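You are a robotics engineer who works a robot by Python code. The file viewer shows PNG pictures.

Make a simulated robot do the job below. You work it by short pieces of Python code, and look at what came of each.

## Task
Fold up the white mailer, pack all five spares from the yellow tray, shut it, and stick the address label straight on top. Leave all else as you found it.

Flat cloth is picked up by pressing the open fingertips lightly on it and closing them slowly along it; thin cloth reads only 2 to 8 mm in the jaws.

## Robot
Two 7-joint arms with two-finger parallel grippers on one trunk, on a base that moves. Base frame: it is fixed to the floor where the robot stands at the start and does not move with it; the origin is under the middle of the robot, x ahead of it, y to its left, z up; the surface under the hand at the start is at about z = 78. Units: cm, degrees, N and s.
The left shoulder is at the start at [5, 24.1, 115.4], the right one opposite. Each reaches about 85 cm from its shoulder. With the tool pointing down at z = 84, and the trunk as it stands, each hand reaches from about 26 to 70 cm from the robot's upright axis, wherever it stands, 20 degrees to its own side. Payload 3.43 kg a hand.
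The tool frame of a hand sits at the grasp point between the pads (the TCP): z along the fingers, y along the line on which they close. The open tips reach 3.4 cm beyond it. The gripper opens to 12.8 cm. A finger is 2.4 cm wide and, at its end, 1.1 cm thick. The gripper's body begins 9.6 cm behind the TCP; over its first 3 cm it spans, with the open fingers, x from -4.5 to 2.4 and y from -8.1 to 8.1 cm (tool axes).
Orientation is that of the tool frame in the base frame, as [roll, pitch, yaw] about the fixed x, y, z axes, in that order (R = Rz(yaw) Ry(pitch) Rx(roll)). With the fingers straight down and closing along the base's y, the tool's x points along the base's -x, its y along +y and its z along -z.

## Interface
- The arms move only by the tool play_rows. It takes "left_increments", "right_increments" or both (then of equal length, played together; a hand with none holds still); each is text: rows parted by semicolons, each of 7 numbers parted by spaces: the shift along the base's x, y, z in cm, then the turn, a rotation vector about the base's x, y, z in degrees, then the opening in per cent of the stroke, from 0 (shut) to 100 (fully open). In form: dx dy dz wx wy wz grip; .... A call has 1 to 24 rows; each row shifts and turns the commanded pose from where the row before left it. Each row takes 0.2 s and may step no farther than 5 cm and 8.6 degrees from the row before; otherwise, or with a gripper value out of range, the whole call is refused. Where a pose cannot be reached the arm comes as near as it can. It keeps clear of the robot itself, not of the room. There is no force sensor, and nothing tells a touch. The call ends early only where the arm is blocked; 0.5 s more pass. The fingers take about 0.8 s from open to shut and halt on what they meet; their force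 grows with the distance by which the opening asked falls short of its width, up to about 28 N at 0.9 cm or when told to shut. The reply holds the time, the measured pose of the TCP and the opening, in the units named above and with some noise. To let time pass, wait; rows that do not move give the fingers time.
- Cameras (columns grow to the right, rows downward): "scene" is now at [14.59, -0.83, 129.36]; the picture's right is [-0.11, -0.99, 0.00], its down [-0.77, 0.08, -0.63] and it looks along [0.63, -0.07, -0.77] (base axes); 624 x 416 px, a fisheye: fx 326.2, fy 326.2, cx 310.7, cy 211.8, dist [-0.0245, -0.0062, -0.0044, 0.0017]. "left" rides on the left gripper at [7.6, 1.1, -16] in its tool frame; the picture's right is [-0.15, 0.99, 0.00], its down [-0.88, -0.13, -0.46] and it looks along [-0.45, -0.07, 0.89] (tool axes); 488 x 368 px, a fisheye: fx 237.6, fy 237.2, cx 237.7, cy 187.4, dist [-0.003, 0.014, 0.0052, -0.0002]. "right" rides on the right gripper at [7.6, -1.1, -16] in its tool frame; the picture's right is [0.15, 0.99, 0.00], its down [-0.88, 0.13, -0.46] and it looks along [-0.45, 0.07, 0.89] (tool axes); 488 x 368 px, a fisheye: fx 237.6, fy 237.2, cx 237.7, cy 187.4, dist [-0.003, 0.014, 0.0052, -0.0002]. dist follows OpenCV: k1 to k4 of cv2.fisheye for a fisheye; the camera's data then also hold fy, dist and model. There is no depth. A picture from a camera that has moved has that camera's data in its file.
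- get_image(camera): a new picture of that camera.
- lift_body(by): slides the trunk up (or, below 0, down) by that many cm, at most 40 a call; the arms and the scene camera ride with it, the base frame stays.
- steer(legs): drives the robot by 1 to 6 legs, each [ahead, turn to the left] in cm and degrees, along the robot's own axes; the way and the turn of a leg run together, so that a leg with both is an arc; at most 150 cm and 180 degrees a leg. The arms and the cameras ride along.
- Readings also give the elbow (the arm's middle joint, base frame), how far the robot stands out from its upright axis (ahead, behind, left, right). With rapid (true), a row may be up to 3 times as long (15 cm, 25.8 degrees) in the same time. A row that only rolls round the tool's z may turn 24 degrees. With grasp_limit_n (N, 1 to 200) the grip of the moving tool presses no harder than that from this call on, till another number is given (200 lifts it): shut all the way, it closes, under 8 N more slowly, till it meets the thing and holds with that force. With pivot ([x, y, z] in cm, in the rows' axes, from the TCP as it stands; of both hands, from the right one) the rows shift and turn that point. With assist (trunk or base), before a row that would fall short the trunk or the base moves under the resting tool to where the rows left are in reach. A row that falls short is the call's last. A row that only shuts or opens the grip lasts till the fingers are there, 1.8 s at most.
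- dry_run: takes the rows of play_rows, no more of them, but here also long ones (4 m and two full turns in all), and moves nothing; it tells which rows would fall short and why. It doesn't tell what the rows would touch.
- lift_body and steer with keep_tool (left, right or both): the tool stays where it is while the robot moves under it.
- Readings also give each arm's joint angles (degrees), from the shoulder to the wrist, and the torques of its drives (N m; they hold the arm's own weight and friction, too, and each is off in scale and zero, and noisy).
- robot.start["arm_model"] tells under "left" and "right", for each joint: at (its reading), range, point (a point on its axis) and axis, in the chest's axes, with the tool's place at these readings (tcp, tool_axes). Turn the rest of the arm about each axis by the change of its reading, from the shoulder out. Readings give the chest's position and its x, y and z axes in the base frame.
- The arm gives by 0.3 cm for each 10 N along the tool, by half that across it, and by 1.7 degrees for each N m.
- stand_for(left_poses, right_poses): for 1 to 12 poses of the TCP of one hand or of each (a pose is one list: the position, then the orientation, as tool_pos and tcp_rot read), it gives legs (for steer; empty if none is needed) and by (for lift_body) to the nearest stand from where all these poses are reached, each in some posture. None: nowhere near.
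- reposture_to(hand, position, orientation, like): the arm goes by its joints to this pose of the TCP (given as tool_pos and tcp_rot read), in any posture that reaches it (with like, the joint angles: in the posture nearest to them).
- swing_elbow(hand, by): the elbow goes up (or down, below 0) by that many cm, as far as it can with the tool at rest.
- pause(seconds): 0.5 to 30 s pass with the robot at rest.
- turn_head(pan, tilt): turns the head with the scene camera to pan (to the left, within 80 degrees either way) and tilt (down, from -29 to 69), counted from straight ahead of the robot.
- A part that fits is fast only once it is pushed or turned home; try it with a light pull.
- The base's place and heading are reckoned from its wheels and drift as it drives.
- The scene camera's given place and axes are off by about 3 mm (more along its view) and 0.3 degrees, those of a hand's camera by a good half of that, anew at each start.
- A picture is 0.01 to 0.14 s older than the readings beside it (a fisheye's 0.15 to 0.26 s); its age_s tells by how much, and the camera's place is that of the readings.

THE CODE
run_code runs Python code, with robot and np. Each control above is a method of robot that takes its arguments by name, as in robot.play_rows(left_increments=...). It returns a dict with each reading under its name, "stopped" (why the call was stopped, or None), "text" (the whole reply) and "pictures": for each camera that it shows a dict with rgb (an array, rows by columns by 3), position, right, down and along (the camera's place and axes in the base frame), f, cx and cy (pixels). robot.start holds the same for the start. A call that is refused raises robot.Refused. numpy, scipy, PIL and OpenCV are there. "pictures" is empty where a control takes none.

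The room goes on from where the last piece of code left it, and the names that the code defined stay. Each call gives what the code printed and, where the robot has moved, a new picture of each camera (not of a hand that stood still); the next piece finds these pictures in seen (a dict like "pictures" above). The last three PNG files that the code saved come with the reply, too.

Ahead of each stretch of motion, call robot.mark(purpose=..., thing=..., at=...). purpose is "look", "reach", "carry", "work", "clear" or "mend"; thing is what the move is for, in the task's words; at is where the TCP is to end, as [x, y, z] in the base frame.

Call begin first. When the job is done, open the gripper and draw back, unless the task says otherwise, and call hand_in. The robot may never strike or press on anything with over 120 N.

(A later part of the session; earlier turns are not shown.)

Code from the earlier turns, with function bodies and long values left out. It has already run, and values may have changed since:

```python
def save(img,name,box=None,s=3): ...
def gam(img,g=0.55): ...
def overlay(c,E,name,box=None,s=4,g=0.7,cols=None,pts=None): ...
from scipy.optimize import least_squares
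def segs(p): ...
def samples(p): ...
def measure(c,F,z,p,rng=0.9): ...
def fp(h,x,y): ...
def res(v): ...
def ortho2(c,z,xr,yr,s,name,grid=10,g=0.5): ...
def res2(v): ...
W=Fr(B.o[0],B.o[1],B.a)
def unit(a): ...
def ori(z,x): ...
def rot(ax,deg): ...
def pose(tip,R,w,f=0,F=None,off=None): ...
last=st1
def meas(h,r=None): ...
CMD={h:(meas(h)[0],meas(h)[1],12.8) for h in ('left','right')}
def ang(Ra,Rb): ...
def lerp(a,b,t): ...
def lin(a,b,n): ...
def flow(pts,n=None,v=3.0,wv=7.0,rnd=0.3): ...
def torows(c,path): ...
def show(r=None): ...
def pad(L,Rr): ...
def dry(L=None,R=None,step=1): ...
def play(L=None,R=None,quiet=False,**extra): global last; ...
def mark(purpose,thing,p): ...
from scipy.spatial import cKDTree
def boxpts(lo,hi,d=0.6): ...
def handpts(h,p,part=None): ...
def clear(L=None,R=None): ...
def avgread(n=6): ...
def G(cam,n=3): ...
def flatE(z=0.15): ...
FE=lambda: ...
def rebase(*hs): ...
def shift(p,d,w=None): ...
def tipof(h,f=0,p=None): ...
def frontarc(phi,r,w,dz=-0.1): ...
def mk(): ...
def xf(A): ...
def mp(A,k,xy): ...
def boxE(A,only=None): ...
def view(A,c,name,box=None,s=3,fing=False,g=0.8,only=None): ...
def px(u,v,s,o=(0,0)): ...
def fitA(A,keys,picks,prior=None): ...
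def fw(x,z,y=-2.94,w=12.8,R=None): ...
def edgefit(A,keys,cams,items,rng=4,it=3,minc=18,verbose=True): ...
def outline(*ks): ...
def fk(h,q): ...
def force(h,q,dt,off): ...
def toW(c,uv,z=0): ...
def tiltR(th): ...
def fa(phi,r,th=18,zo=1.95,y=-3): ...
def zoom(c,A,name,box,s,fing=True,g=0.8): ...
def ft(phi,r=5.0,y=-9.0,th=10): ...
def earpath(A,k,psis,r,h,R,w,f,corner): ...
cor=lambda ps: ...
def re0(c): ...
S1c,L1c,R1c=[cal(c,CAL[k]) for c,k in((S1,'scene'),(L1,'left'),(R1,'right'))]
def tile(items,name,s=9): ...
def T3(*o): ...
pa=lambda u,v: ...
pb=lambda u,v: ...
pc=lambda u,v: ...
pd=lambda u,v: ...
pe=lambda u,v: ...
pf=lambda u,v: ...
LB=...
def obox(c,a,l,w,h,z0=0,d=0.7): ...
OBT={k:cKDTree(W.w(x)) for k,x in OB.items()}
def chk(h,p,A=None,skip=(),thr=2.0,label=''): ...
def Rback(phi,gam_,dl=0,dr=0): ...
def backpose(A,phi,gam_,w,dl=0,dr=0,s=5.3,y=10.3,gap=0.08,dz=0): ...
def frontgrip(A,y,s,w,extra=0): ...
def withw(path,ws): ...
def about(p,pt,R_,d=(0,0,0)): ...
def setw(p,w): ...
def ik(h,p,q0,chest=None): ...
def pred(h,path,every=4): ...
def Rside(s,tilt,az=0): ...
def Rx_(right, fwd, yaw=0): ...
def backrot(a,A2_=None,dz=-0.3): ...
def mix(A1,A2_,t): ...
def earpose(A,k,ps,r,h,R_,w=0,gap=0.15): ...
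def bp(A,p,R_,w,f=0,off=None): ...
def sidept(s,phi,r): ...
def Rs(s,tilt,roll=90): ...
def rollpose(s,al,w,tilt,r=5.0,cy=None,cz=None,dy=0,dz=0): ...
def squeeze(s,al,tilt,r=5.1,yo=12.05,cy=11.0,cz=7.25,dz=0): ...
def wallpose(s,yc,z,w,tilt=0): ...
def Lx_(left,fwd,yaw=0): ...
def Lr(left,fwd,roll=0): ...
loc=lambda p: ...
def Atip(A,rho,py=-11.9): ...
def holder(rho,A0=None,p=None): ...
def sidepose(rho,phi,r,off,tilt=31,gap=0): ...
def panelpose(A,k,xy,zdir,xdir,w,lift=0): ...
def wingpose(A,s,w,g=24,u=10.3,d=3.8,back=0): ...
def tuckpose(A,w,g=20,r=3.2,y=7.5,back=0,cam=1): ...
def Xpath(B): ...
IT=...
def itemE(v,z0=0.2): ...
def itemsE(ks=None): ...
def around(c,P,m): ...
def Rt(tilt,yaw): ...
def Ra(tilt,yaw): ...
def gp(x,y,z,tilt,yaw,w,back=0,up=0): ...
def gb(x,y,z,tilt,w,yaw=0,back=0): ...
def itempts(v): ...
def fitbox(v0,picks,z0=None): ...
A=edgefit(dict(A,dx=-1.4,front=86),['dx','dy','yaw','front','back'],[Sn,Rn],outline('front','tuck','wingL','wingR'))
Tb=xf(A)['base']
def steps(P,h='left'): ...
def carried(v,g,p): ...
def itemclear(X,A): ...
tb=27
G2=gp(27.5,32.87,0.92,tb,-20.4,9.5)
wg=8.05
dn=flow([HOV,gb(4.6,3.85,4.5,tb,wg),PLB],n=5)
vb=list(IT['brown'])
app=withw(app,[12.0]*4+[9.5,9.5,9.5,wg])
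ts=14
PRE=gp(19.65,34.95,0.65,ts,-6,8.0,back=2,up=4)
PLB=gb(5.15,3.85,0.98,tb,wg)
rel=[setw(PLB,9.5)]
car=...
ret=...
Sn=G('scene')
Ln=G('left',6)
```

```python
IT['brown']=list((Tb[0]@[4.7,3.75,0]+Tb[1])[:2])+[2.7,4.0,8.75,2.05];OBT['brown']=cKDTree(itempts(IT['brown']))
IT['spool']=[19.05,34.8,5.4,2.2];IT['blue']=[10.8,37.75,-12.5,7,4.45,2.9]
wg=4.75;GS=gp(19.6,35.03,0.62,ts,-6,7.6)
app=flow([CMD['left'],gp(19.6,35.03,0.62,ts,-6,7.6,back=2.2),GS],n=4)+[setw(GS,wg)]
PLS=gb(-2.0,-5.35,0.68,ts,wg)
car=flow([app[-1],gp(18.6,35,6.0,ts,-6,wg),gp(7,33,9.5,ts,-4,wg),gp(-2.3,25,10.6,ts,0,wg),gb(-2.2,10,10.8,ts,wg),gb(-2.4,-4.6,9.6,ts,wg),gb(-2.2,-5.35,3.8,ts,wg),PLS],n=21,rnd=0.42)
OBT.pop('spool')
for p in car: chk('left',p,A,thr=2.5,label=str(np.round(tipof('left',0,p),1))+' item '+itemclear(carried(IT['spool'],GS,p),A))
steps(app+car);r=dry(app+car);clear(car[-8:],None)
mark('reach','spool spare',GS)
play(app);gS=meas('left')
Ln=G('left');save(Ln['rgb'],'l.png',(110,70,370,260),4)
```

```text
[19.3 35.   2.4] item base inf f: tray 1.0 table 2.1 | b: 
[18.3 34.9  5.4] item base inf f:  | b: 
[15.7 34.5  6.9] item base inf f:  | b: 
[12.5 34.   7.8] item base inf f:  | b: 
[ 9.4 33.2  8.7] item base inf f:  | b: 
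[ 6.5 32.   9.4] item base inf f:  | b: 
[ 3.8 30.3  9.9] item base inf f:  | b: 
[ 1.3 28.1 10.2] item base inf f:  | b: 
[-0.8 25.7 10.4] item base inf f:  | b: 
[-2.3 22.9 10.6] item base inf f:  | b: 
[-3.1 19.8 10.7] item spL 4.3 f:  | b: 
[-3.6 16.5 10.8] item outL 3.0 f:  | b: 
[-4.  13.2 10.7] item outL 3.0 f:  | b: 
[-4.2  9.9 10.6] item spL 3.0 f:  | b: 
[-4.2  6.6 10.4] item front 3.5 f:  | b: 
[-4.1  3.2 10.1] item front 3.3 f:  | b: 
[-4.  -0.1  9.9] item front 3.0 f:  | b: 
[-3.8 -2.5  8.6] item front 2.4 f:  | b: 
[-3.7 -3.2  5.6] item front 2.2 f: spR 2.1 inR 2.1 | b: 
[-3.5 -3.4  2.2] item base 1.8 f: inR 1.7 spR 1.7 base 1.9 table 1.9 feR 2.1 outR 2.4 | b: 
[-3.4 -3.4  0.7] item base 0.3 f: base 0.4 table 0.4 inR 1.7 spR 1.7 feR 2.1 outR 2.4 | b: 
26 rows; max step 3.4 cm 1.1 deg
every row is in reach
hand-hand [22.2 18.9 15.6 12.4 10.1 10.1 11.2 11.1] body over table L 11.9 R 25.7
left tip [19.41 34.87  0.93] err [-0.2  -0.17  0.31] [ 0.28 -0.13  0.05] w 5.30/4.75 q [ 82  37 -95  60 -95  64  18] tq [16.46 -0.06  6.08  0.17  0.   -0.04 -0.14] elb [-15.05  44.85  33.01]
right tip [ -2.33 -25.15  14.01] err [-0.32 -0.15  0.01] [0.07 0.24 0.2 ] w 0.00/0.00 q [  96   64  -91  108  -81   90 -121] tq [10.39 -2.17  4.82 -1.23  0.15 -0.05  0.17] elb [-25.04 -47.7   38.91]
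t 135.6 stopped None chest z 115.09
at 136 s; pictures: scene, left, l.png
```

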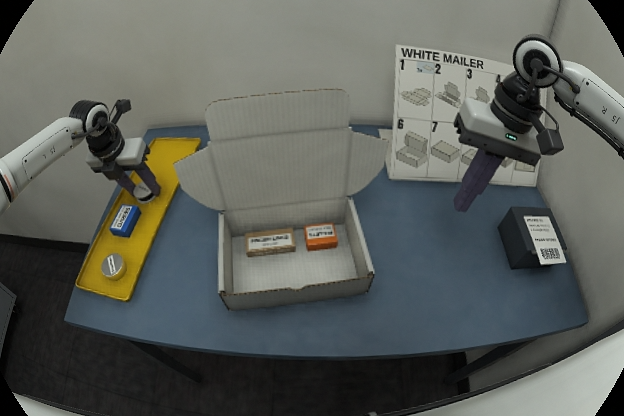

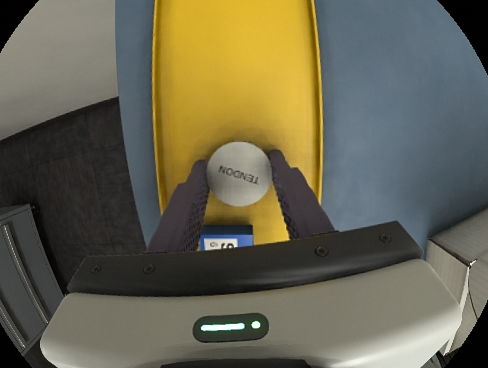

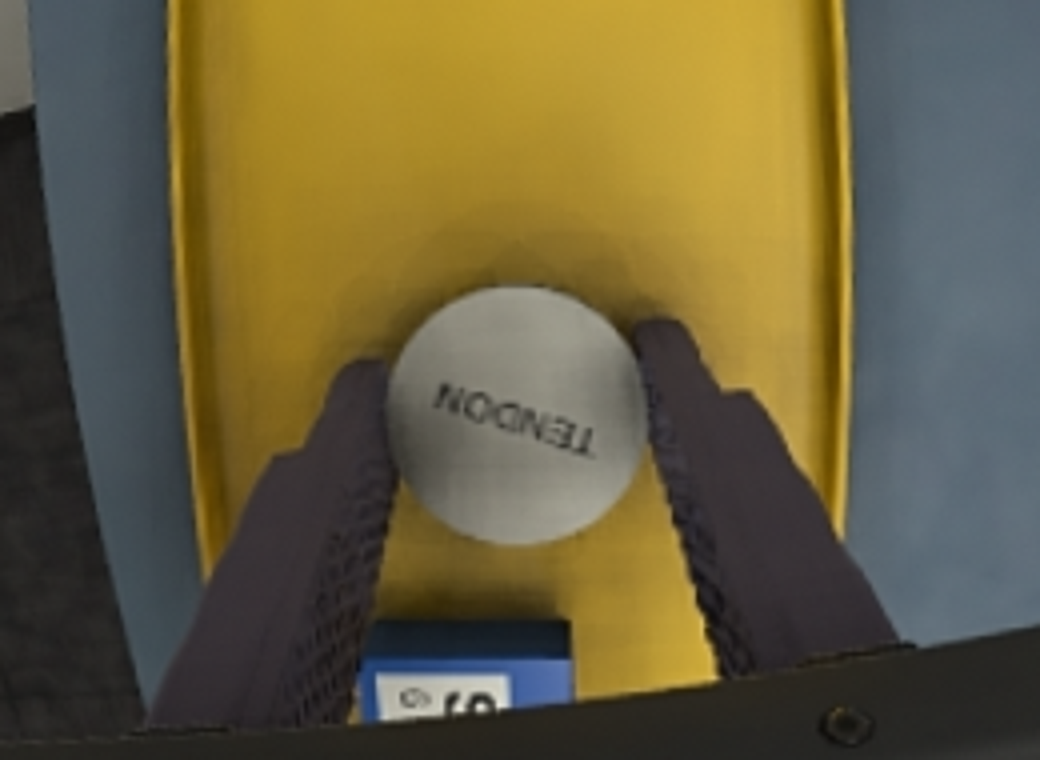

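```python
PLS=gb(-2.0,-5.35,0.8,ts,wg)
car=flow([CMD['left'],gp(18.6,35,6.0,ts,-6,wg),gp(7,33,9.5,ts,-4,wg),gp(-2.3,25,10.6,ts,0,wg),gb(-2.2,10,10.8,ts,wg),gb(-2.4,-4.6,9.6,ts,wg),gb(-2.2,-5.35,3.8,ts,wg),PLS],n=20,rnd=0.42)
rel=[setw(PLS,6.2)]
PRE=gp(11.35,37.9,0.8,ts,-12.5,7.0,back=2,up=4)
ret=flow([rel[0],gb(-2.4,-5.2,5,ts,6.2),gb(-2.6,-3.5,10,ts,6.2),gb(-2.4,10,10.6,ts,6.5),gp(-2.3,26,10.2,ts,-4,7),gp(4,35.5,8.8,ts,-10,7),PRE],v=4.2,rnd=0.42)
for p in ret: chk('left',p,A,thr=2.2,label=str(np.round(tipof('left',0,p),1)))
mark('carry','spool spare',PLS)
play(car+rel,quiet=True);print(tipof('left'),last['left_width'],last['stopped'])
mark('reach','blue servo spare',PRE)
play(ret)
Sn=G('scene');Ln=G('left',6)
overlay(Ln,itemsE(['blue','tin']),'l.png',(130,70,350,260),5)
view(A,Sn,'s.png',(150,150,420,330),4)
```

```text
[-3.7 -3.4  3.1] f: inR 1.1 spR 1.1 feR 1.4 outR 1.8 | b: 
[-4.  -2.7  7. ] f:  | b: 
[-4.1 -0.7  9.9] f:  | b: 
[-4.3  3.2 10.3] f:  | b: 
[-4.4  7.3 10.4] f:  | b: 
[-4.3 11.3 10.5] f:  | b: 
[-4.  15.3 10.5] f:  | b: 
[-3.4 19.2 10.4] f:  | b: 
[-2.7 23.2 10.3] f:  | b: 
[-1.4 26.9 10. ] f:  | b: 
[ 0.6 30.3  9.6] f:  | b: 
[ 2.8 33.6  9.1] f:  | b: 
[ 5.6 36.   8.3] f:  | b: 
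[ 9.2 37.4  7.2] f:  | b: 
[10.9 38.   6.7] f:  | b: 
[-3.54 -3.64  0.97] 6.16 None
left tip [10.76 37.79  7.  ] err [-0.12 -0.22  0.26] [0.12 0.08 0.21] w 7.08/7.00 q [ 89  57 -96  88 -95  70  19] tq [13.19 -1.15  7.09  0.41 -0.01 -0.14 -0.09] elb [-22.12  52.48  36.98]
right tip [ -2.32 -25.15  14.02] err [-0.31 -0.16  0.02] [0.07 0.24 0.2 ] w 0.00/0.00 q [  96   64  -91  108  -82   89 -121] tq [10.26 -2.64  4.5  -0.95  0.15 -0.07  0.14] elb [-24.6  -47.68  38.92]
t 143.6 stopped None chest z 115.36
at 144 s; pictures: scene, left, l.png, s.png
```

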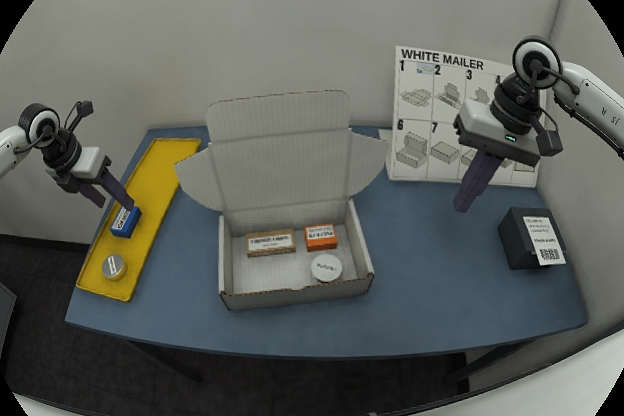

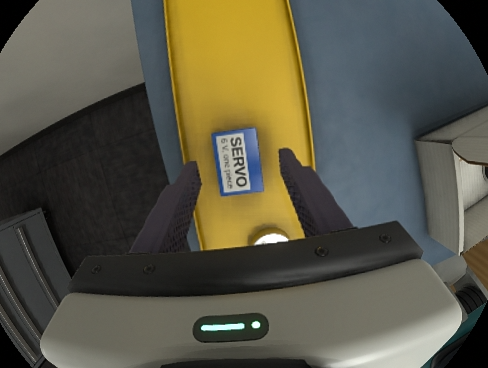

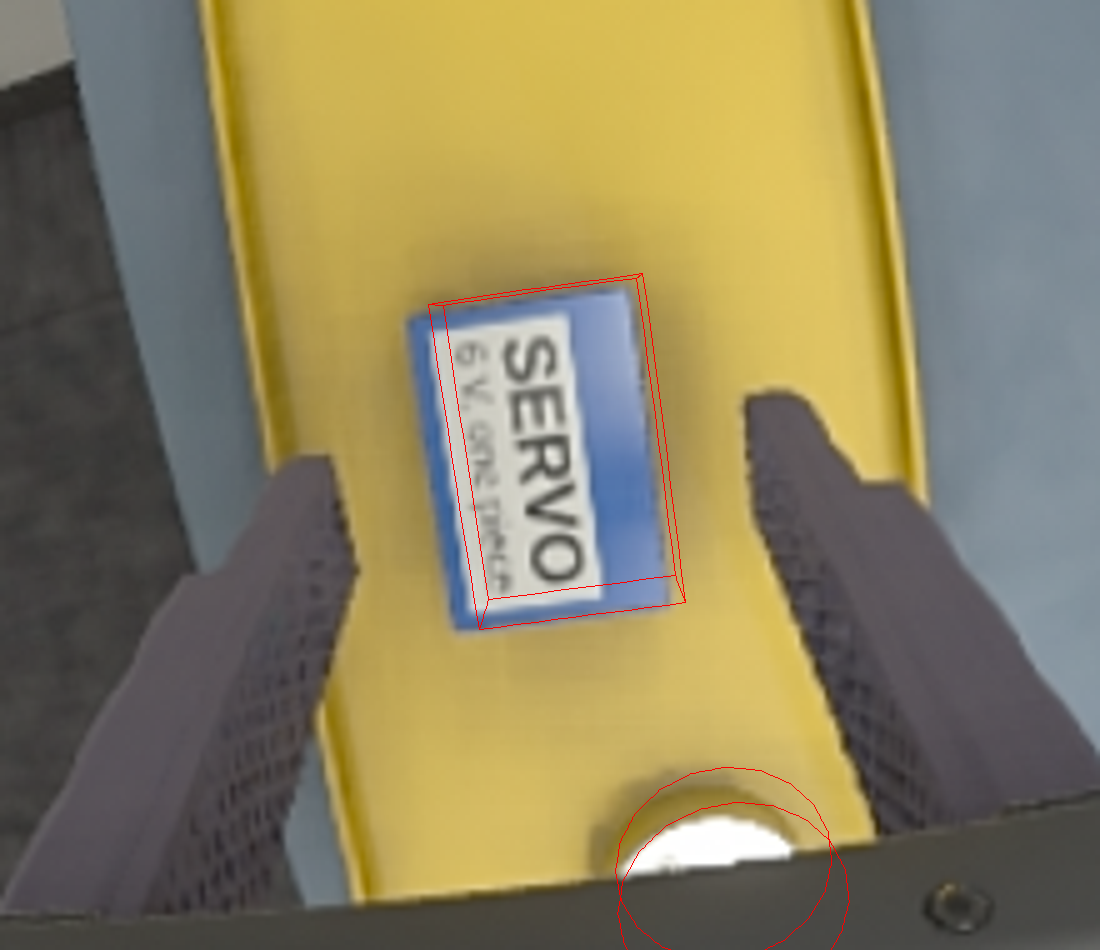

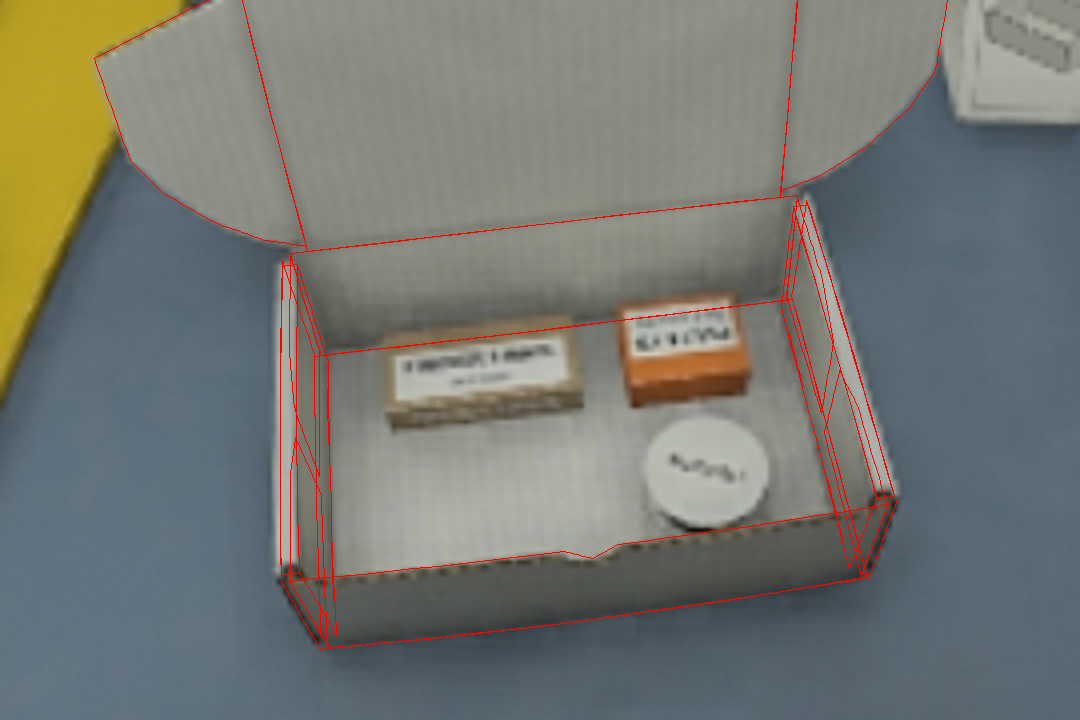

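```python
Pq=np.array([toW(Ln,px(*uv,5,(130,70)),2.9) for uv in ((407,318),(628,289),(670,605),(452,632))]);print(Pq.mean(0),np.linalg.norm(Pq-np.roll(Pq,1,0),axis=1),np.degrees(np.arctan2(*(Pq[0]+Pq[1]-Pq[2]-Pq[3])[[1,0]])))
IT['spool']=list((Tb[0]@[-2.45,-5.55,0]+Tb[1])[:2])+[5.35,2.3];OBT['spool']=cKDTree(itempts(IT['spool']))
IT['blue']=[10.65,37.85,-12.5,6.7,4.6,2.9];OBT.pop('blue')
wg=3.85;GB=gp(11.0,38.05,0.75,ts,-12.5,6.6)
app=flow([CMD['left'],gp(11.0,38.05,0.75,ts,-12.5,6.6,back=2.6),GB],n=4)+[setw(GB,wg)]
PLU=gb(-1.45,1.65,0.9,ts,wg)
car=flow([app[-1],gp(10.3,37.8,5.5,ts,-12.5,wg),gp(3,34,9.3,ts,-8,wg),gp(-2.3,25,10.8,ts,-1,wg),gb(-1.8,11,11,ts,wg),gb(-1.8,2.2,9.8,ts,wg),gb(-1.6,1.65,4,ts,wg),PLU],n=17,rnd=0.42)
for p in car: chk('left',p,A,thr=2.5,label=str(np.round(tipof('left',0,p),1))+' item '+itemclear(carried(IT['blue'],GB,p),A))
steps(app+car);r=dry(app+car)
mark('reach','blue servo spare',GB)
play(app)
Ln=G('left');save(Ln['rgb'],'l.png',(110,70,370,260),4)
```

```text
[10.78 38.2   2.9 ] [6.77 4.6  6.74 4.72] -12.88556617283873
[10.7 38.   2.6] item base inf f: tray 1.1 table 2.3 | b: 
[ 9.7 37.5  5.5] item base inf f:  | b: 
[ 7.2 36.2  7.1] item base inf f:  | b: 
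[ 4.5 34.6  8.5] item base inf f:  | b: 
[ 2.3 32.5  9.4] item base inf f:  | b: 
[ 0.5 29.7 10. ] item base inf f:  | b: 
[-1.1 26.8 10.5] item base inf f:  | b: 
[-2.3 23.7 10.8] item wingL 5.7 f:  | b: 
[-2.9 20.4 10.9] item spL 5.0 f:  | b: 
[-3.4 17.1 11. ] item spL 3.2 f:  | b: 
[-3.8 13.7 10.9] item inL 3.1 f:  | b: 
[-3.9 10.3 10.7] item spL 2.9 f:  | b: 
[-3.7  6.9 10.2] item front 3.3 f:  | b: 
[-3.6  4.4  9. ] item front 2.6 f:  | b: 
[-3.4  3.7  5.9] item front 2.4 f:  | b: 
[-3.3  3.6  2.5] item base 1.9 f: spool 1.5 base 2.1 table 2.2 | b: 
[-3.2  3.6  1. ] item base 0.4 f: base 0.6 table 0.7 spool 1.5 | b: 
22 rows; max step 3.4 cm 2.2 deg
every row is in reach
left tip [10.78 37.79  0.89] err [-0.22 -0.27  0.14] [0.12 0.08 0.21] w 4.73/3.85 q [ 82  56 -98  85 -98  63  19] tq [13.77  0.29  6.91  0.64 -0.17 -0.11 -0.01] elb [-21.76  51.77  34.6 ]
right tip [ -2.32 -25.15  14.01] err [-0.31 -0.16  0.01] [0.07 0.24 0.2 ] w 0.00/0.00 q [  96   64  -91  108  -82   89 -121] tq [10.55 -2.38  4.82 -1.17  0.18 -0.06  0.18] elb [-24.6  -47.68  38.92]
t 145.5 stopped None chest z 115.36
at 146 s; pictures: scene, left, l.png
```

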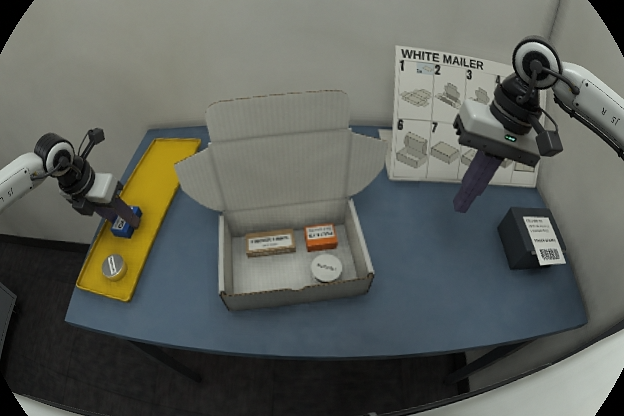

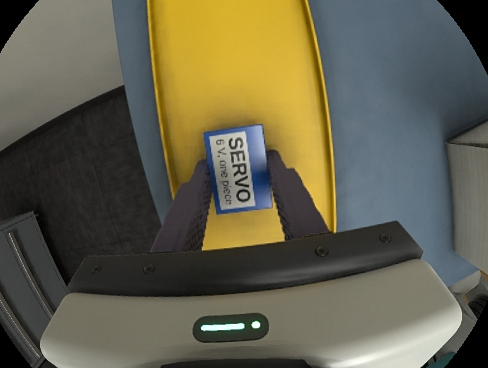

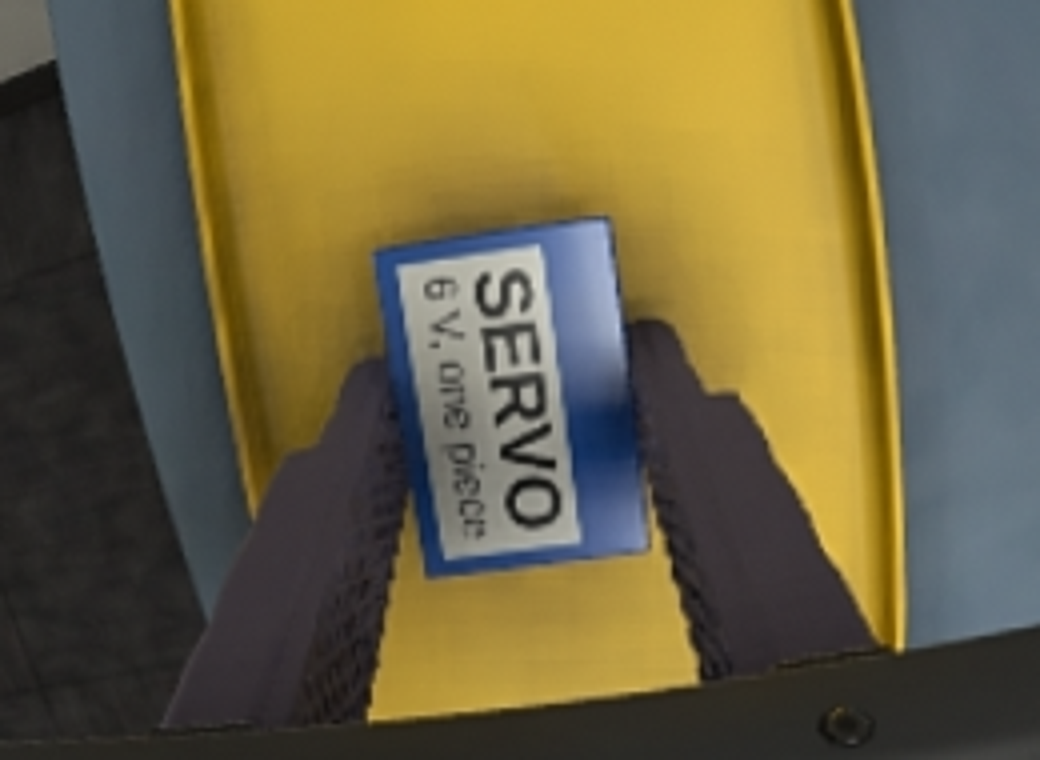

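```python
PLU=gb(-1.45,1.6,0.8,ts,wg)
car=flow([CMD['left'],gp(10.3,37.8,5.5,ts,-12.5,wg),gp(3,34,9.3,ts,-8,wg),gp(-2.3,25,10.8,ts,-1,wg),gb(-1.8,11,11,ts,wg),gb(-1.8,2.2,9.8,ts,wg),gb(-1.6,1.6,4,ts,wg),PLU],n=17,rnd=0.42)
rel=[setw(PLU,5.4)]
Rtin=Lx_(4,0,0);PRE=pose([-0.8,38.1,6.6],Rtin,7.4)
ret=flow([rel[0],gb(-1.9,1.7,5,ts,5.4),gb(-2.2,3.2,10,13,5.4,yaw=-4),pose([-3.5,15,10.8],Lx_(1.5,9,60),6),pose([-2,30,10],Lx_(3,3,18),7.4),PRE],n=17,rnd=0.42)
for p in ret: chk('left',p,A,thr=3,label=str(np.round(tipof('left',0,p),1)))
print([round(float(ang(a[1],b[1])),1) for a,b in zip(rel+ret[:-1],ret)]);pred('left',car+ret,8);r=dry(car+ret)
```

```text
[-3.4  3.6  2.5] f: spool 0.7 base 2.2 table 2.2 | b: 
[-3.7  3.8  5.5] f:  | b: 
[-3.9  4.6  8.4] f:  | b: 
[-4.   6.2 10.1] f:  | b: 
[-3.8  8.6 10.3] f: inL 2.9 spL 2.9 | b: 
[-3.7 11.1 10.5] f:  | b: 
[-3.6 13.6 10.6] f:  | b: 
[-3.4 16.  10.7] f: spL 3.0 outL 3.0 inL 3.0 | b: 
[-3.1 18.6 10.6] f:  | b: 
[-2.9 21.1 10.5] f:  | b: 
[-2.6 23.6 10.3] f:  | b: 
[-2.4 26.1 10.2] f:  | b: 
[-2.1 28.7 10. ] f:  | b: 
[-1.8 31.3  9.3] f:  | b: 
[-1.4 34.1  8.3] f:  | b: 
[-1.  36.9  7.1] f:  | b: 
[-0.8 38.1  6.6] f:  | b: 
[0.0, 0.6, 2.3, 4.6, 7.0, 7.1, 7.1, 7.1, 7.1, 7.1, 7.1, 7.1, 7.0, 6.7, 6.3, 6.2, 2.8]
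left 0 [ 84  57 -97  86 -97  65  19] elbow [-22.1  52.3  35.1] 0.00
left 8 [  94   48  -94  125 -103   84   78] elbow [-18.3  49.   38.5] 0.00
left 16 [  83   13 -102  105 -114   80   98] elbow [-10.2  32.6  33.3] 0.00
left 24 [ 94  40 -94 118 -96  83  46] elbow [-15.6  45.8  38.9] 0.00
left 32 [ 91  66 -97 103 -88  81 -51] elbow [-26.3  55.   37.2] 0.00
left 33 [ 90  67 -97 101 -88  81 -56] elbow [-26.5  55.1  37.1] 0.00
every row is in reach
at 146 s; pictures: scene
```

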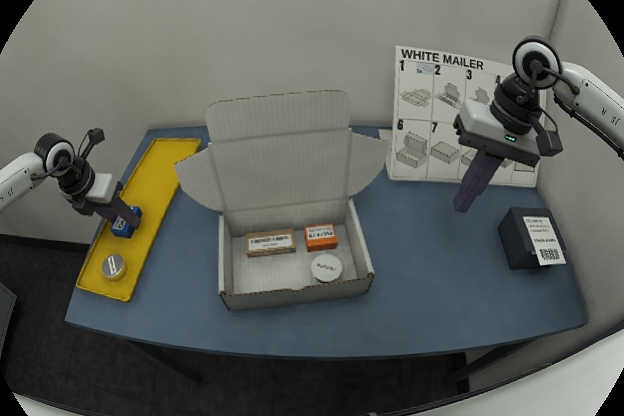

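```python
mark('carry','blue servo spare',PLU)
play(car+rel,quiet=True);print(tipof('left'),last['left_width'],last['stopped'])
mark('reach','tin spare',PRE)
play(ret)
Sn=G('scene');Ln=G('left',6)
overlay(Ln,itemsE(['tin']),'l.png',(130,70,350,260),5)
view(A,Sn,'s.png',(150,150,420,330),4)
```

```text
[-3.44  3.31  1.11] 5.43 None
left tip [-1.04 37.92  6.7 ] err [-0.24 -0.17  0.1 ] [-0.3  -0.1   0.19] w 7.34/7.40 q [ 90  67 -97 101 -88  81 -56] tq [11.36 -1.43  6.88  0.61  0.01  0.2   0.08] elb [-26.9   55.34  37.41]
right tip [ -2.33 -25.15  14.  ] err [-0.32 -0.15 -0.  ] [0.07 0.24 0.2 ] w 0.00/0.00 q [  96   64  -91  108  -82   89 -121] tq [10.75 -1.52  4.63 -1.04  0.2  -0.1   0.21] elb [-24.77 -47.3   39.17]
t 153.6 stopped None chest z 115.52
at 154 s; pictures: scene, left, l.png, s.png
```

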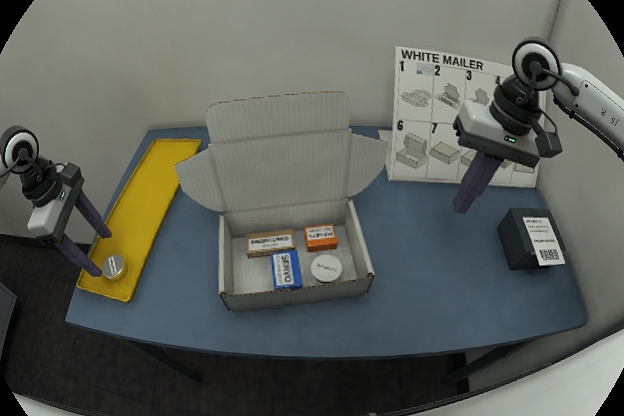

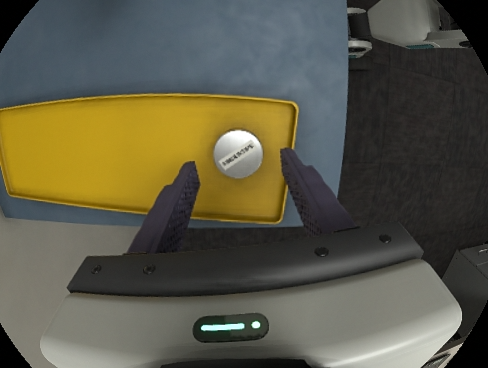

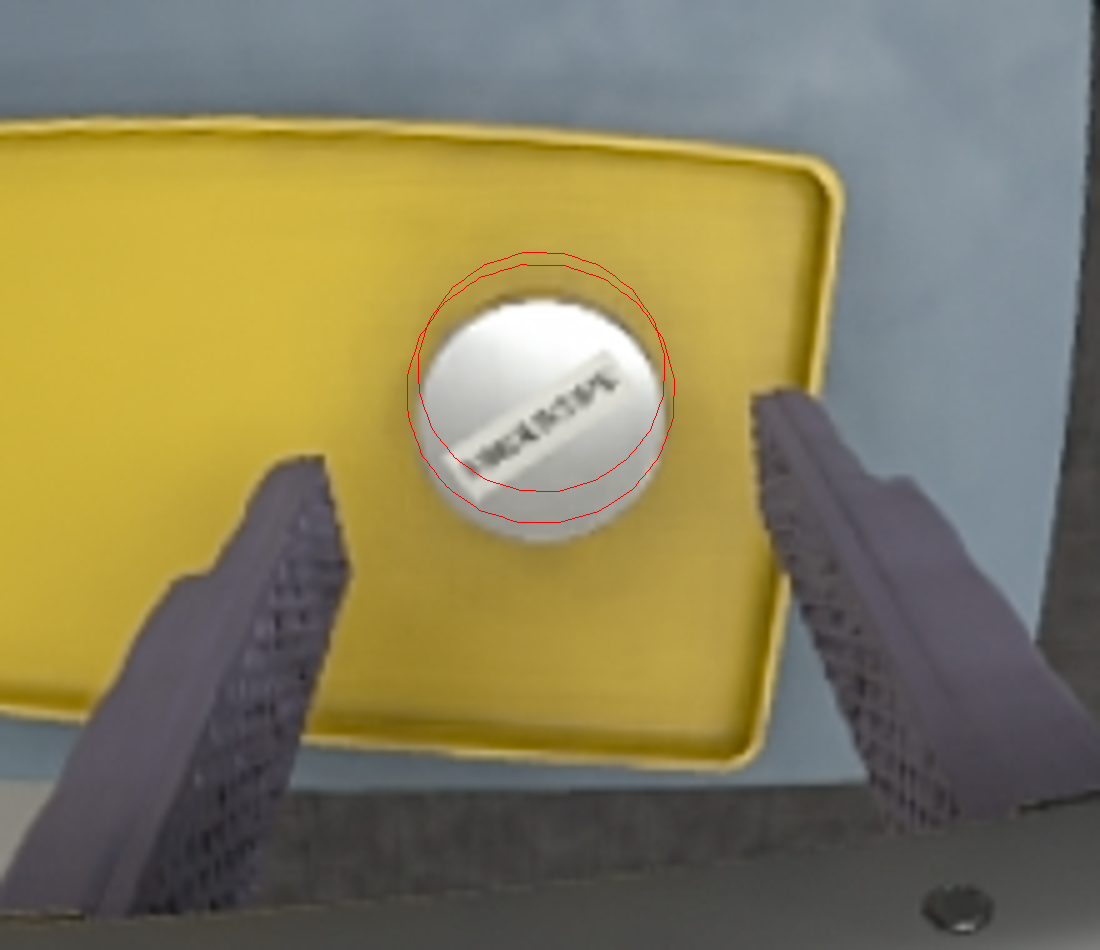

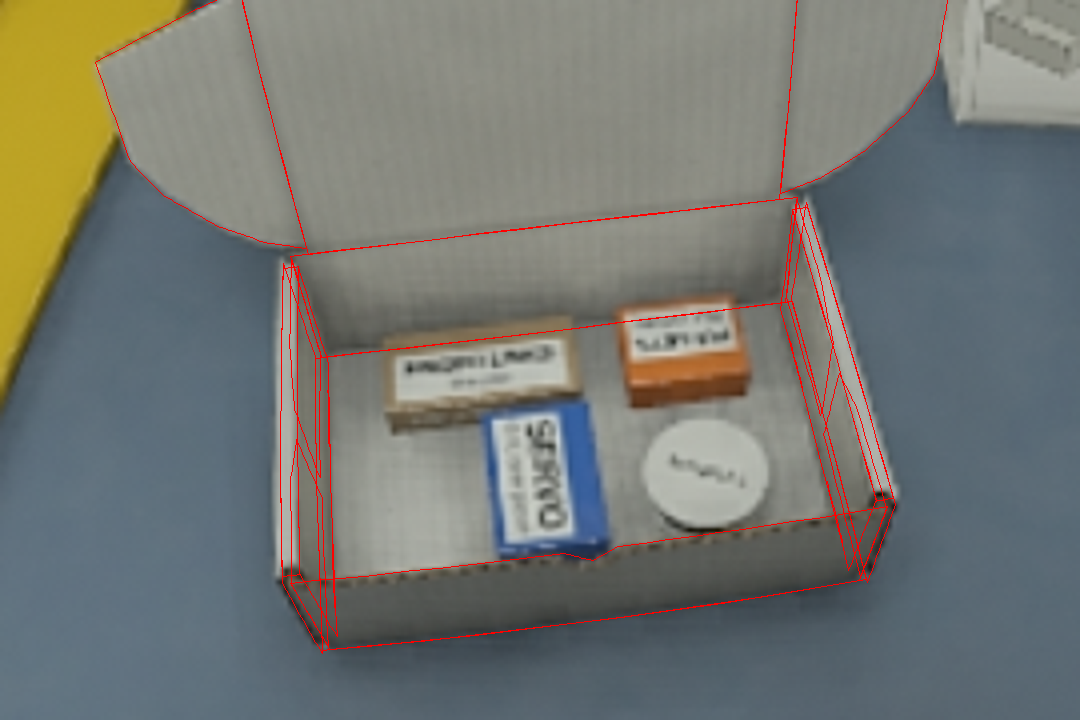

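```python
for z in (1.8,2.1,2.4):
    Pq=np.array([toW(Ln,px(*uv,5,(130,70)),z) for uv in ((418,420),(543,298),(667,420),(543,543))]);s_=least_squares(lambda v:np.hypot(Pq[:,0]-v[0],Pq[:,1]-v[1])-v[2],[0,38,2.7]);print(z,np.round(s_.x,2),np.round(toW(Sn,(113.3,264.3),z),2))
bl=lambda X:np.round(Tb[0].T@(X-Tb[1]),2)
print([bl(toW(Sn,px(*uv,4,(150,150)),3.0)) for uv in ((482,412),(498,555),(587,402),(607,543))])
print([bl(toW(Sn,px(*uv,4,(150,150)),2.05)) for uv in ((385,335),(387,408),(583,388))],[bl(toW(Sn,px(*uv,4,(150,150)),2.3)) for uv in ((643,472),(770,468),(705,418),(708,523))],[bl(toW(Sn,px(*uv,4,(150,150)),2.25)) for uv in ((735,295),(750,368))])
save(Sn['rgb'],'s.png',(90,245,140,290),16)
```

```text
1.8 [-0.73 38.33  2.7 ] [-0.18 37.93  1.8 ]
2.1 [-0.74 38.25  2.66] [-0.37 37.71  2.1 ]
2.4 [-0.75 38.17  2.63] [-0.55 37.5   2.4 ]
[array([1.62, 3.72, 2.95]), array([-5.39,  3.68,  2.95]), array([ 1.48, -0.89,  2.95]), array([-5.46, -0.82,  2.95])]
[array([7.07, 7.98, 2.  ]), array([3.01, 8.04, 2.  ]), array([ 2.85, -0.86,  2.  ])] [array([-1.97, -2.84,  2.25]), array([-2.63, -8.28,  2.25]), array([ 0.32, -5.96,  2.25]), array([-4.83, -5.16,  2.25])] [array([ 6.82, -8.58,  2.2 ]), array([ 2.65, -8.45,  2.2 ])]
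at 154 s; pictures: s.png
```

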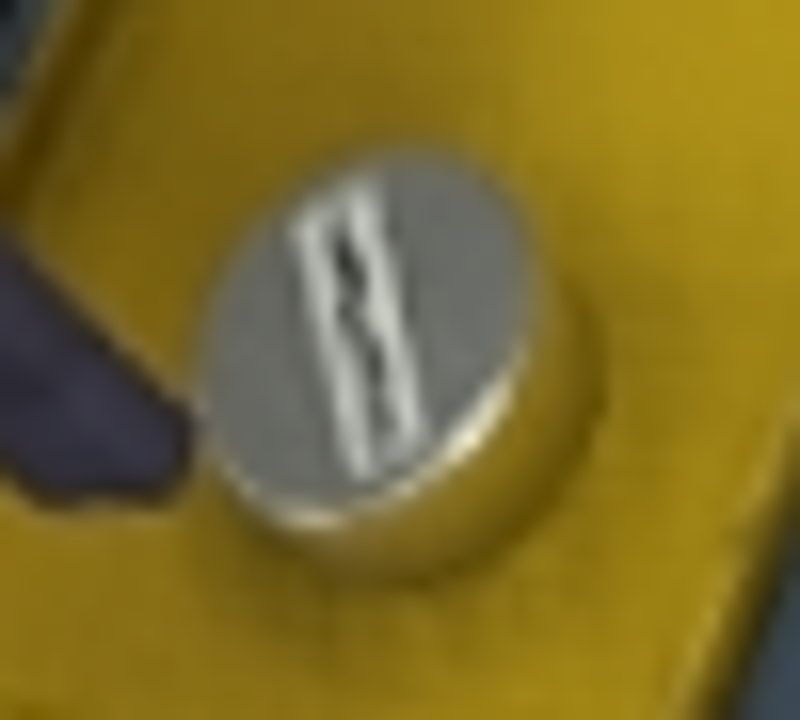

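```python
IT['blue']=list((Tb[0]@[-1.9,1.4,0]+Tb[1])[:2])+[2.7,6.8,4.7,3.0];OBT['blue']=cKDTree(itempts(IT['blue']))
IT['tin']=[-0.9,38.1,5.3,2.05];OBT.pop('tin',None)
wg=4.55;GT=pose([-0.7,38.22,0.55],Rtin,7.2)
appT=flow([CMD['left'],shift(GT,[0,0.15,2.4]),GT],n=4)+[setw(GT,wg)]
PLT=bp(A,[-1.85,7.05,0.55],Rtin,wg)
carT=flow([appT[-1],shift(appT[-1],[0,-0.3,4.5]),pose([-2.5,30,10],Rtin,wg),bp(A,[-2,16,10.8],Rtin,wg),bp(A,[-1.9,7.3,10.3],Rtin,wg),bp(A,[-1.85,7.1,4],Rtin,wg),PLT],n=15,rnd=0.42)
for p in carT[6:]+[setw(PLT,6.1)]: chk('left',p,A,thr=2.5,label=str(np.round(tipof('left',0,p),1))+' item '+itemclear(carried(IT['tin'],GT,p),A))
up=bp(A,[-1.5,9,13],Rtin,5)
for cam in (1,-1):
    for g in (0,25,45):
        TP=[tuckpose(dict(A,tuck=t),0,g=g,cam=cam) for t in np.linspace(0,120,9)]
        mid=lerp(up,TP[0],0.5);mid=(mid[0]+W.R@[0,8,3],mid[1],3)
        if cam<0: mid=pose([2,20,22],rot('x',-(90-g)/2)@Ra(0,0),3)
        print('cam',cam,'g',g);pred('left',[PLT]+lin(PLT,up,2)+lin(up,mid,5)+lin(mid,TP[0],5)+TP[1:],4)
        r=robot.dry_run(left_increments=torows(CMD['left'],[up,mid]+TP));print(r['text'][:230])
```

```text
[-3.6 23.2 10.5] item base inf f:  | b: 
[-4.1 20.  10.7] item spL 4.7 f:  | b: 
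[-4.3 16.9 10.7] item spL 3.1 f:  | b: 
[-4.2 13.7 10.6] item spL 3.0 f:  | b: 
[-4.  10.7 10.3] item spL 2.6 f:  | b: 
[-3.9  9.2  8.4] item spL 1.4 f:  | b: 
[-3.9  9.   5.2] item inL 1.4 f: front 2.2 | b: 
[-3.9  9.   2. ] item inL 1.5 f: brown 1.2 base 1.9 table 2.0 front 2.0 blue 2.1 inL 2.4 spL 2.4 | b: 
[-3.9  9.   0.6] item base 0.2 f: base 0.5 table 0.5 brown 1.2 front 2.0 blue 2.1 inL 2.3 spL 2.3 | b: 
[-3.9  9.   0.6] item base 0.2 f: brown 0.4 base 0.5 table 0.5 front 1.2 blue 2.1 spL 2.3 inL 2.3 | b: 
cam 1 g 0
left 0 [  83   26 -100  102  -98   75  -10] elbow [-12.1  39.1  33.6] 0.00
left 4 [ 91  46 -84 107 -78  78 -26] elbow [-17.8  48.5  38. ] 0.00
left 8 [ 76  59 -71  95 -49  66 -59] elbow [-23.6  53.2  33.9] 0.00
left 12 [ 56  47 -60  80 -23  60 -85] elbow [-21.4  48.9  25.8] 0.00
left 16 [  44   47  -46   87  -33   60 -140] elbow [-24.2  49.   22.3] 0.00
left 20 [  35   40  -34   85  -44   66 -198] elbow [-25.3  46.5  18.3] 0.00
left hand would fall short: row 11 (row 11: joint 7 at its end (1 is at the shoulder); short by 0.5 cm and 9.0 degrees; another posture of the arm reaches the last pose; with assist the robot looks for a place from which the rows 
cam 1 g 25
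left 0 [  83   26 -100  102  -98   75  -10] elbow [-12.1  39.1  33.6] 0.00
left 4 [ 93  43 -85 106 -79  82 -24] elbow [-16.6  47.1  39. ] 0.00
left 8 [ 86  54 -75  94 -60  75 -47] elbow [-20.9  51.4  36.7] 0.00
left 12 [ 75  47 -68  83 -45  65 -61] elbow [-18.9  49.   32.2] 0.00
left 16 [  52   63  -58  116  -59   26 -107] elbow [-27.9  54.4  28.7] 0.00
left 20 [   9   35  -19  105  -48   40 -201] elbow [-34.9  44.8  12.3] 0.00
left hand would fall short: row 11 (row 11: joint 7 at its end (1 is at the shoulder); short by 0.6 cm and 8.0 degrees; another posture of the arm reaches the last pose; with assist the robot looks for a place from which the rows 
cam 1 g 45
left 0 [  83   26 -100  102  -98   75  -10] elbow [-12.1  39.1  33.6] 0.00
left 4 [ 95  40 -86 105 -79  85 -22] elbow [-15.7  45.8  39.8] 0.00
left 8 [ 93  48 -78  93 -67  83 -39] elbow [-18.4  49.1  39. ] 0.00
left 12 [ 88  40 -74  81 -59  76 -46] elbow [-15.8  46.1  37. ] 0.00
left 16 [  74   65  -79  132 -131   31  -27] elbow [-26.2  54.7  33.7] 0.00
left 20 [  -8   10   -6  114 -250  -34  -20] elbow [-43.   32.7   6.9] 0.00
every row is in reach
cam -1 g 0
left 0 [  83   26 -100  102  -98   75  -10] elbow [-12.1  39.1  33.6] 0.00
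left 4 [ 92  43 -85  98 -70  84   2] elbow [-16.6  47.1  38.5] 0.00
left 8 [ 86  56 -82  85 -42  76  40] elbow [-21.8  52.1  36.4] 0.00
left 12 [ 71  50 -83  80  -4  58  83] elbow [-20.4  50.   30.7] 0.00
left 16 [ 59  53 -70  87 -14  55  27] elbow [-23.   51.   27.5] 0.00
left 20 [ 47  49 -57  85 -24  58 -30] elbow [-24.   49.6  23.4] 0.00
every row is in reach
cam -1 g 25
left 0 [  83   26 -100  102  -98   75  -10] elbow [-12.1  39.1  33.6] 0.00
left 4 [ 94  41 -87 100 -73  85   6] elbow [-16.   46.3  39.5] 0.00
left 8 [ 94  52 -85  88 -54  79  53] elbow [-20.1  50.7  39.1] 0.00
left 12 [ 88  49 -89  83 -31  59 111] elbow [-18.9  49.6  36.8] 0.00
left 16 [ 68  66 -78 116 -44  20  61] elbow [-27.3  55.   32.4] 0.00
left 20 [ 12  41 -26 105 -37  35 -30] elbow [-34.   47.2  14.4] 0.00
every row is in reach
cam -1 g 45
left 0 [  83   26 -100  102  -98   75  -10] elbow [-12.1  39.1  33.6] 0.00
left 4 [ 96  39 -88 101 -76  87  10] elbow [-15.4  45.4  40.2] 0.00
left 8 [ 99  47 -87  90 -62  84  62] elbow [-18.4  48.8  41.3] 0.00
left 12 [ 99  41 -91  81 -47  68 128] elbow [-16.4  46.5  41.2] 0.00
left 16 [  94   65 -101  132 -139   25  166] elbow [-25.8  54.7  38.2] 0.00
left 20 [  23   52  -60  114 -297   30  233] elbow [-32.   51.   19.1] 0.00
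every row is in reach
at 154 s; pictures: scene
```

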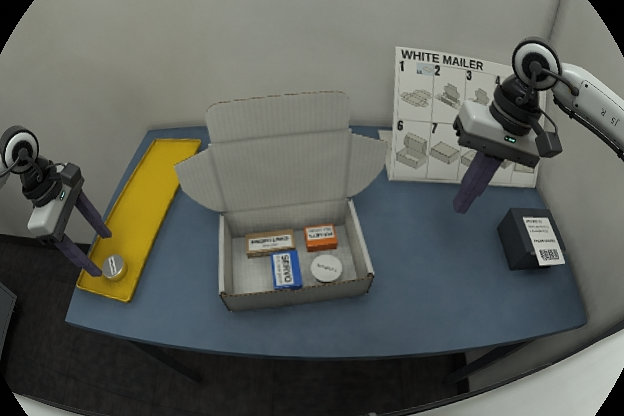

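```python
mark('reach','tin spare',GT)
play(appT);print(last['left_width'])
if 4.9<last['left_width']<5.7:
    mark('carry','tin spare',PLT)
    play(carT+[setw(PLT,6.1)])
Sn=G('scene');Ln=G('left');view(A,Ln,'l.png',(90,20,400,260),3.5)
```

```text
left tip [-0.87 38.25  0.67] err [-0.2   0.02  0.12] [ 0.1  -0.4   0.31] w 5.18/4.55 q [ 83  65 -99  99 -92  73 -56] tq [10.54  0.51  6.27  0.75 -0.02  0.16 -0.02] elb [-25.84  54.76  35.22]
right tip [ -2.32 -25.15  14.01] err [-0.31 -0.16  0.01] [0.07 0.24 0.2 ] w 0.00/0.00 q [  96   64  -91  108  -82   89 -121] tq [10.38 -2.04  4.83 -0.96  0.14 -0.03  0.17] elb [-24.77 -47.3   39.17]
t 156.2 stopped None chest z 115.52
5.18
left tip [-3.84  8.77  0.68] err [-0.   -0.17  0.08] [-0.28 -0.41  0.34] w 6.07/6.10 q [  85   25 -101  103  -98   74   -9] tq [14.54  0.13  6.76  0.71  0.03  0.12 -0.1 ] elb [-11.91  39.13  34.18]
right tip [ -2.32 -25.15  14.01] err [-0.31 -0.16  0.01] [0.07 0.24 0.2 ] w 0.00/0.00 q [  96   64  -91  108  -82   89 -121] tq [10.49 -1.92  4.41 -1.21  0.22 -0.1   0.21] elb [-24.98 -47.36  38.65]
t 159.9 stopped None chest z 115.35
at 160 s; pictures: scene, left, l.png
```

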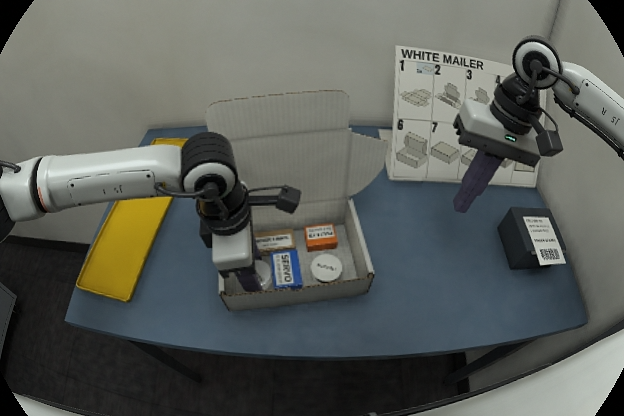

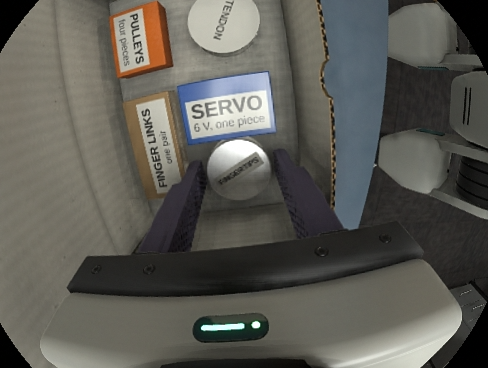

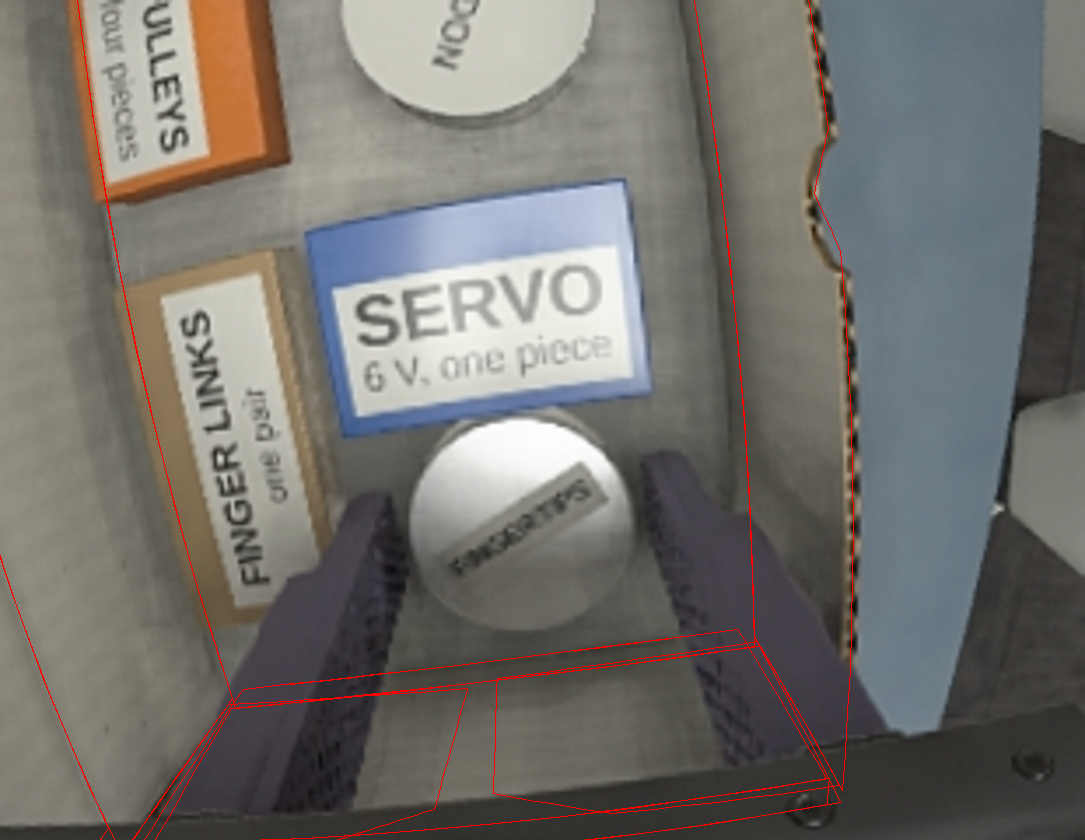

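```python
IT['tin']=list((Tb[0]@[-1.85,6.9,0]+Tb[1])[:2])+[5.25,2.1];OBT['tin']=cKDTree(itempts(IT['tin']))
Rn=G('right',8);Sn=G('scene',8)
LBE=[(W.w(a),W.w(b)) for a,b in zip(np.array(LB),np.roll(np.array(LB),-1,0))]
overlay(Rn,LBE,'r.png',(10,75,135,215),7,g=0.6)
overlay(Sn,LBE,'s.png',(485,195,585,285),10,g=0.6)
save(gam(Ln['rgb'].astype(float),0.8),'l.png',None,1)
save(gam(S1c['rgb'].astype(float),0.8),'l.png',(385,100,555,195),7)
```

```text
at 160 s; pictures: r.png, s.png, l.png
```

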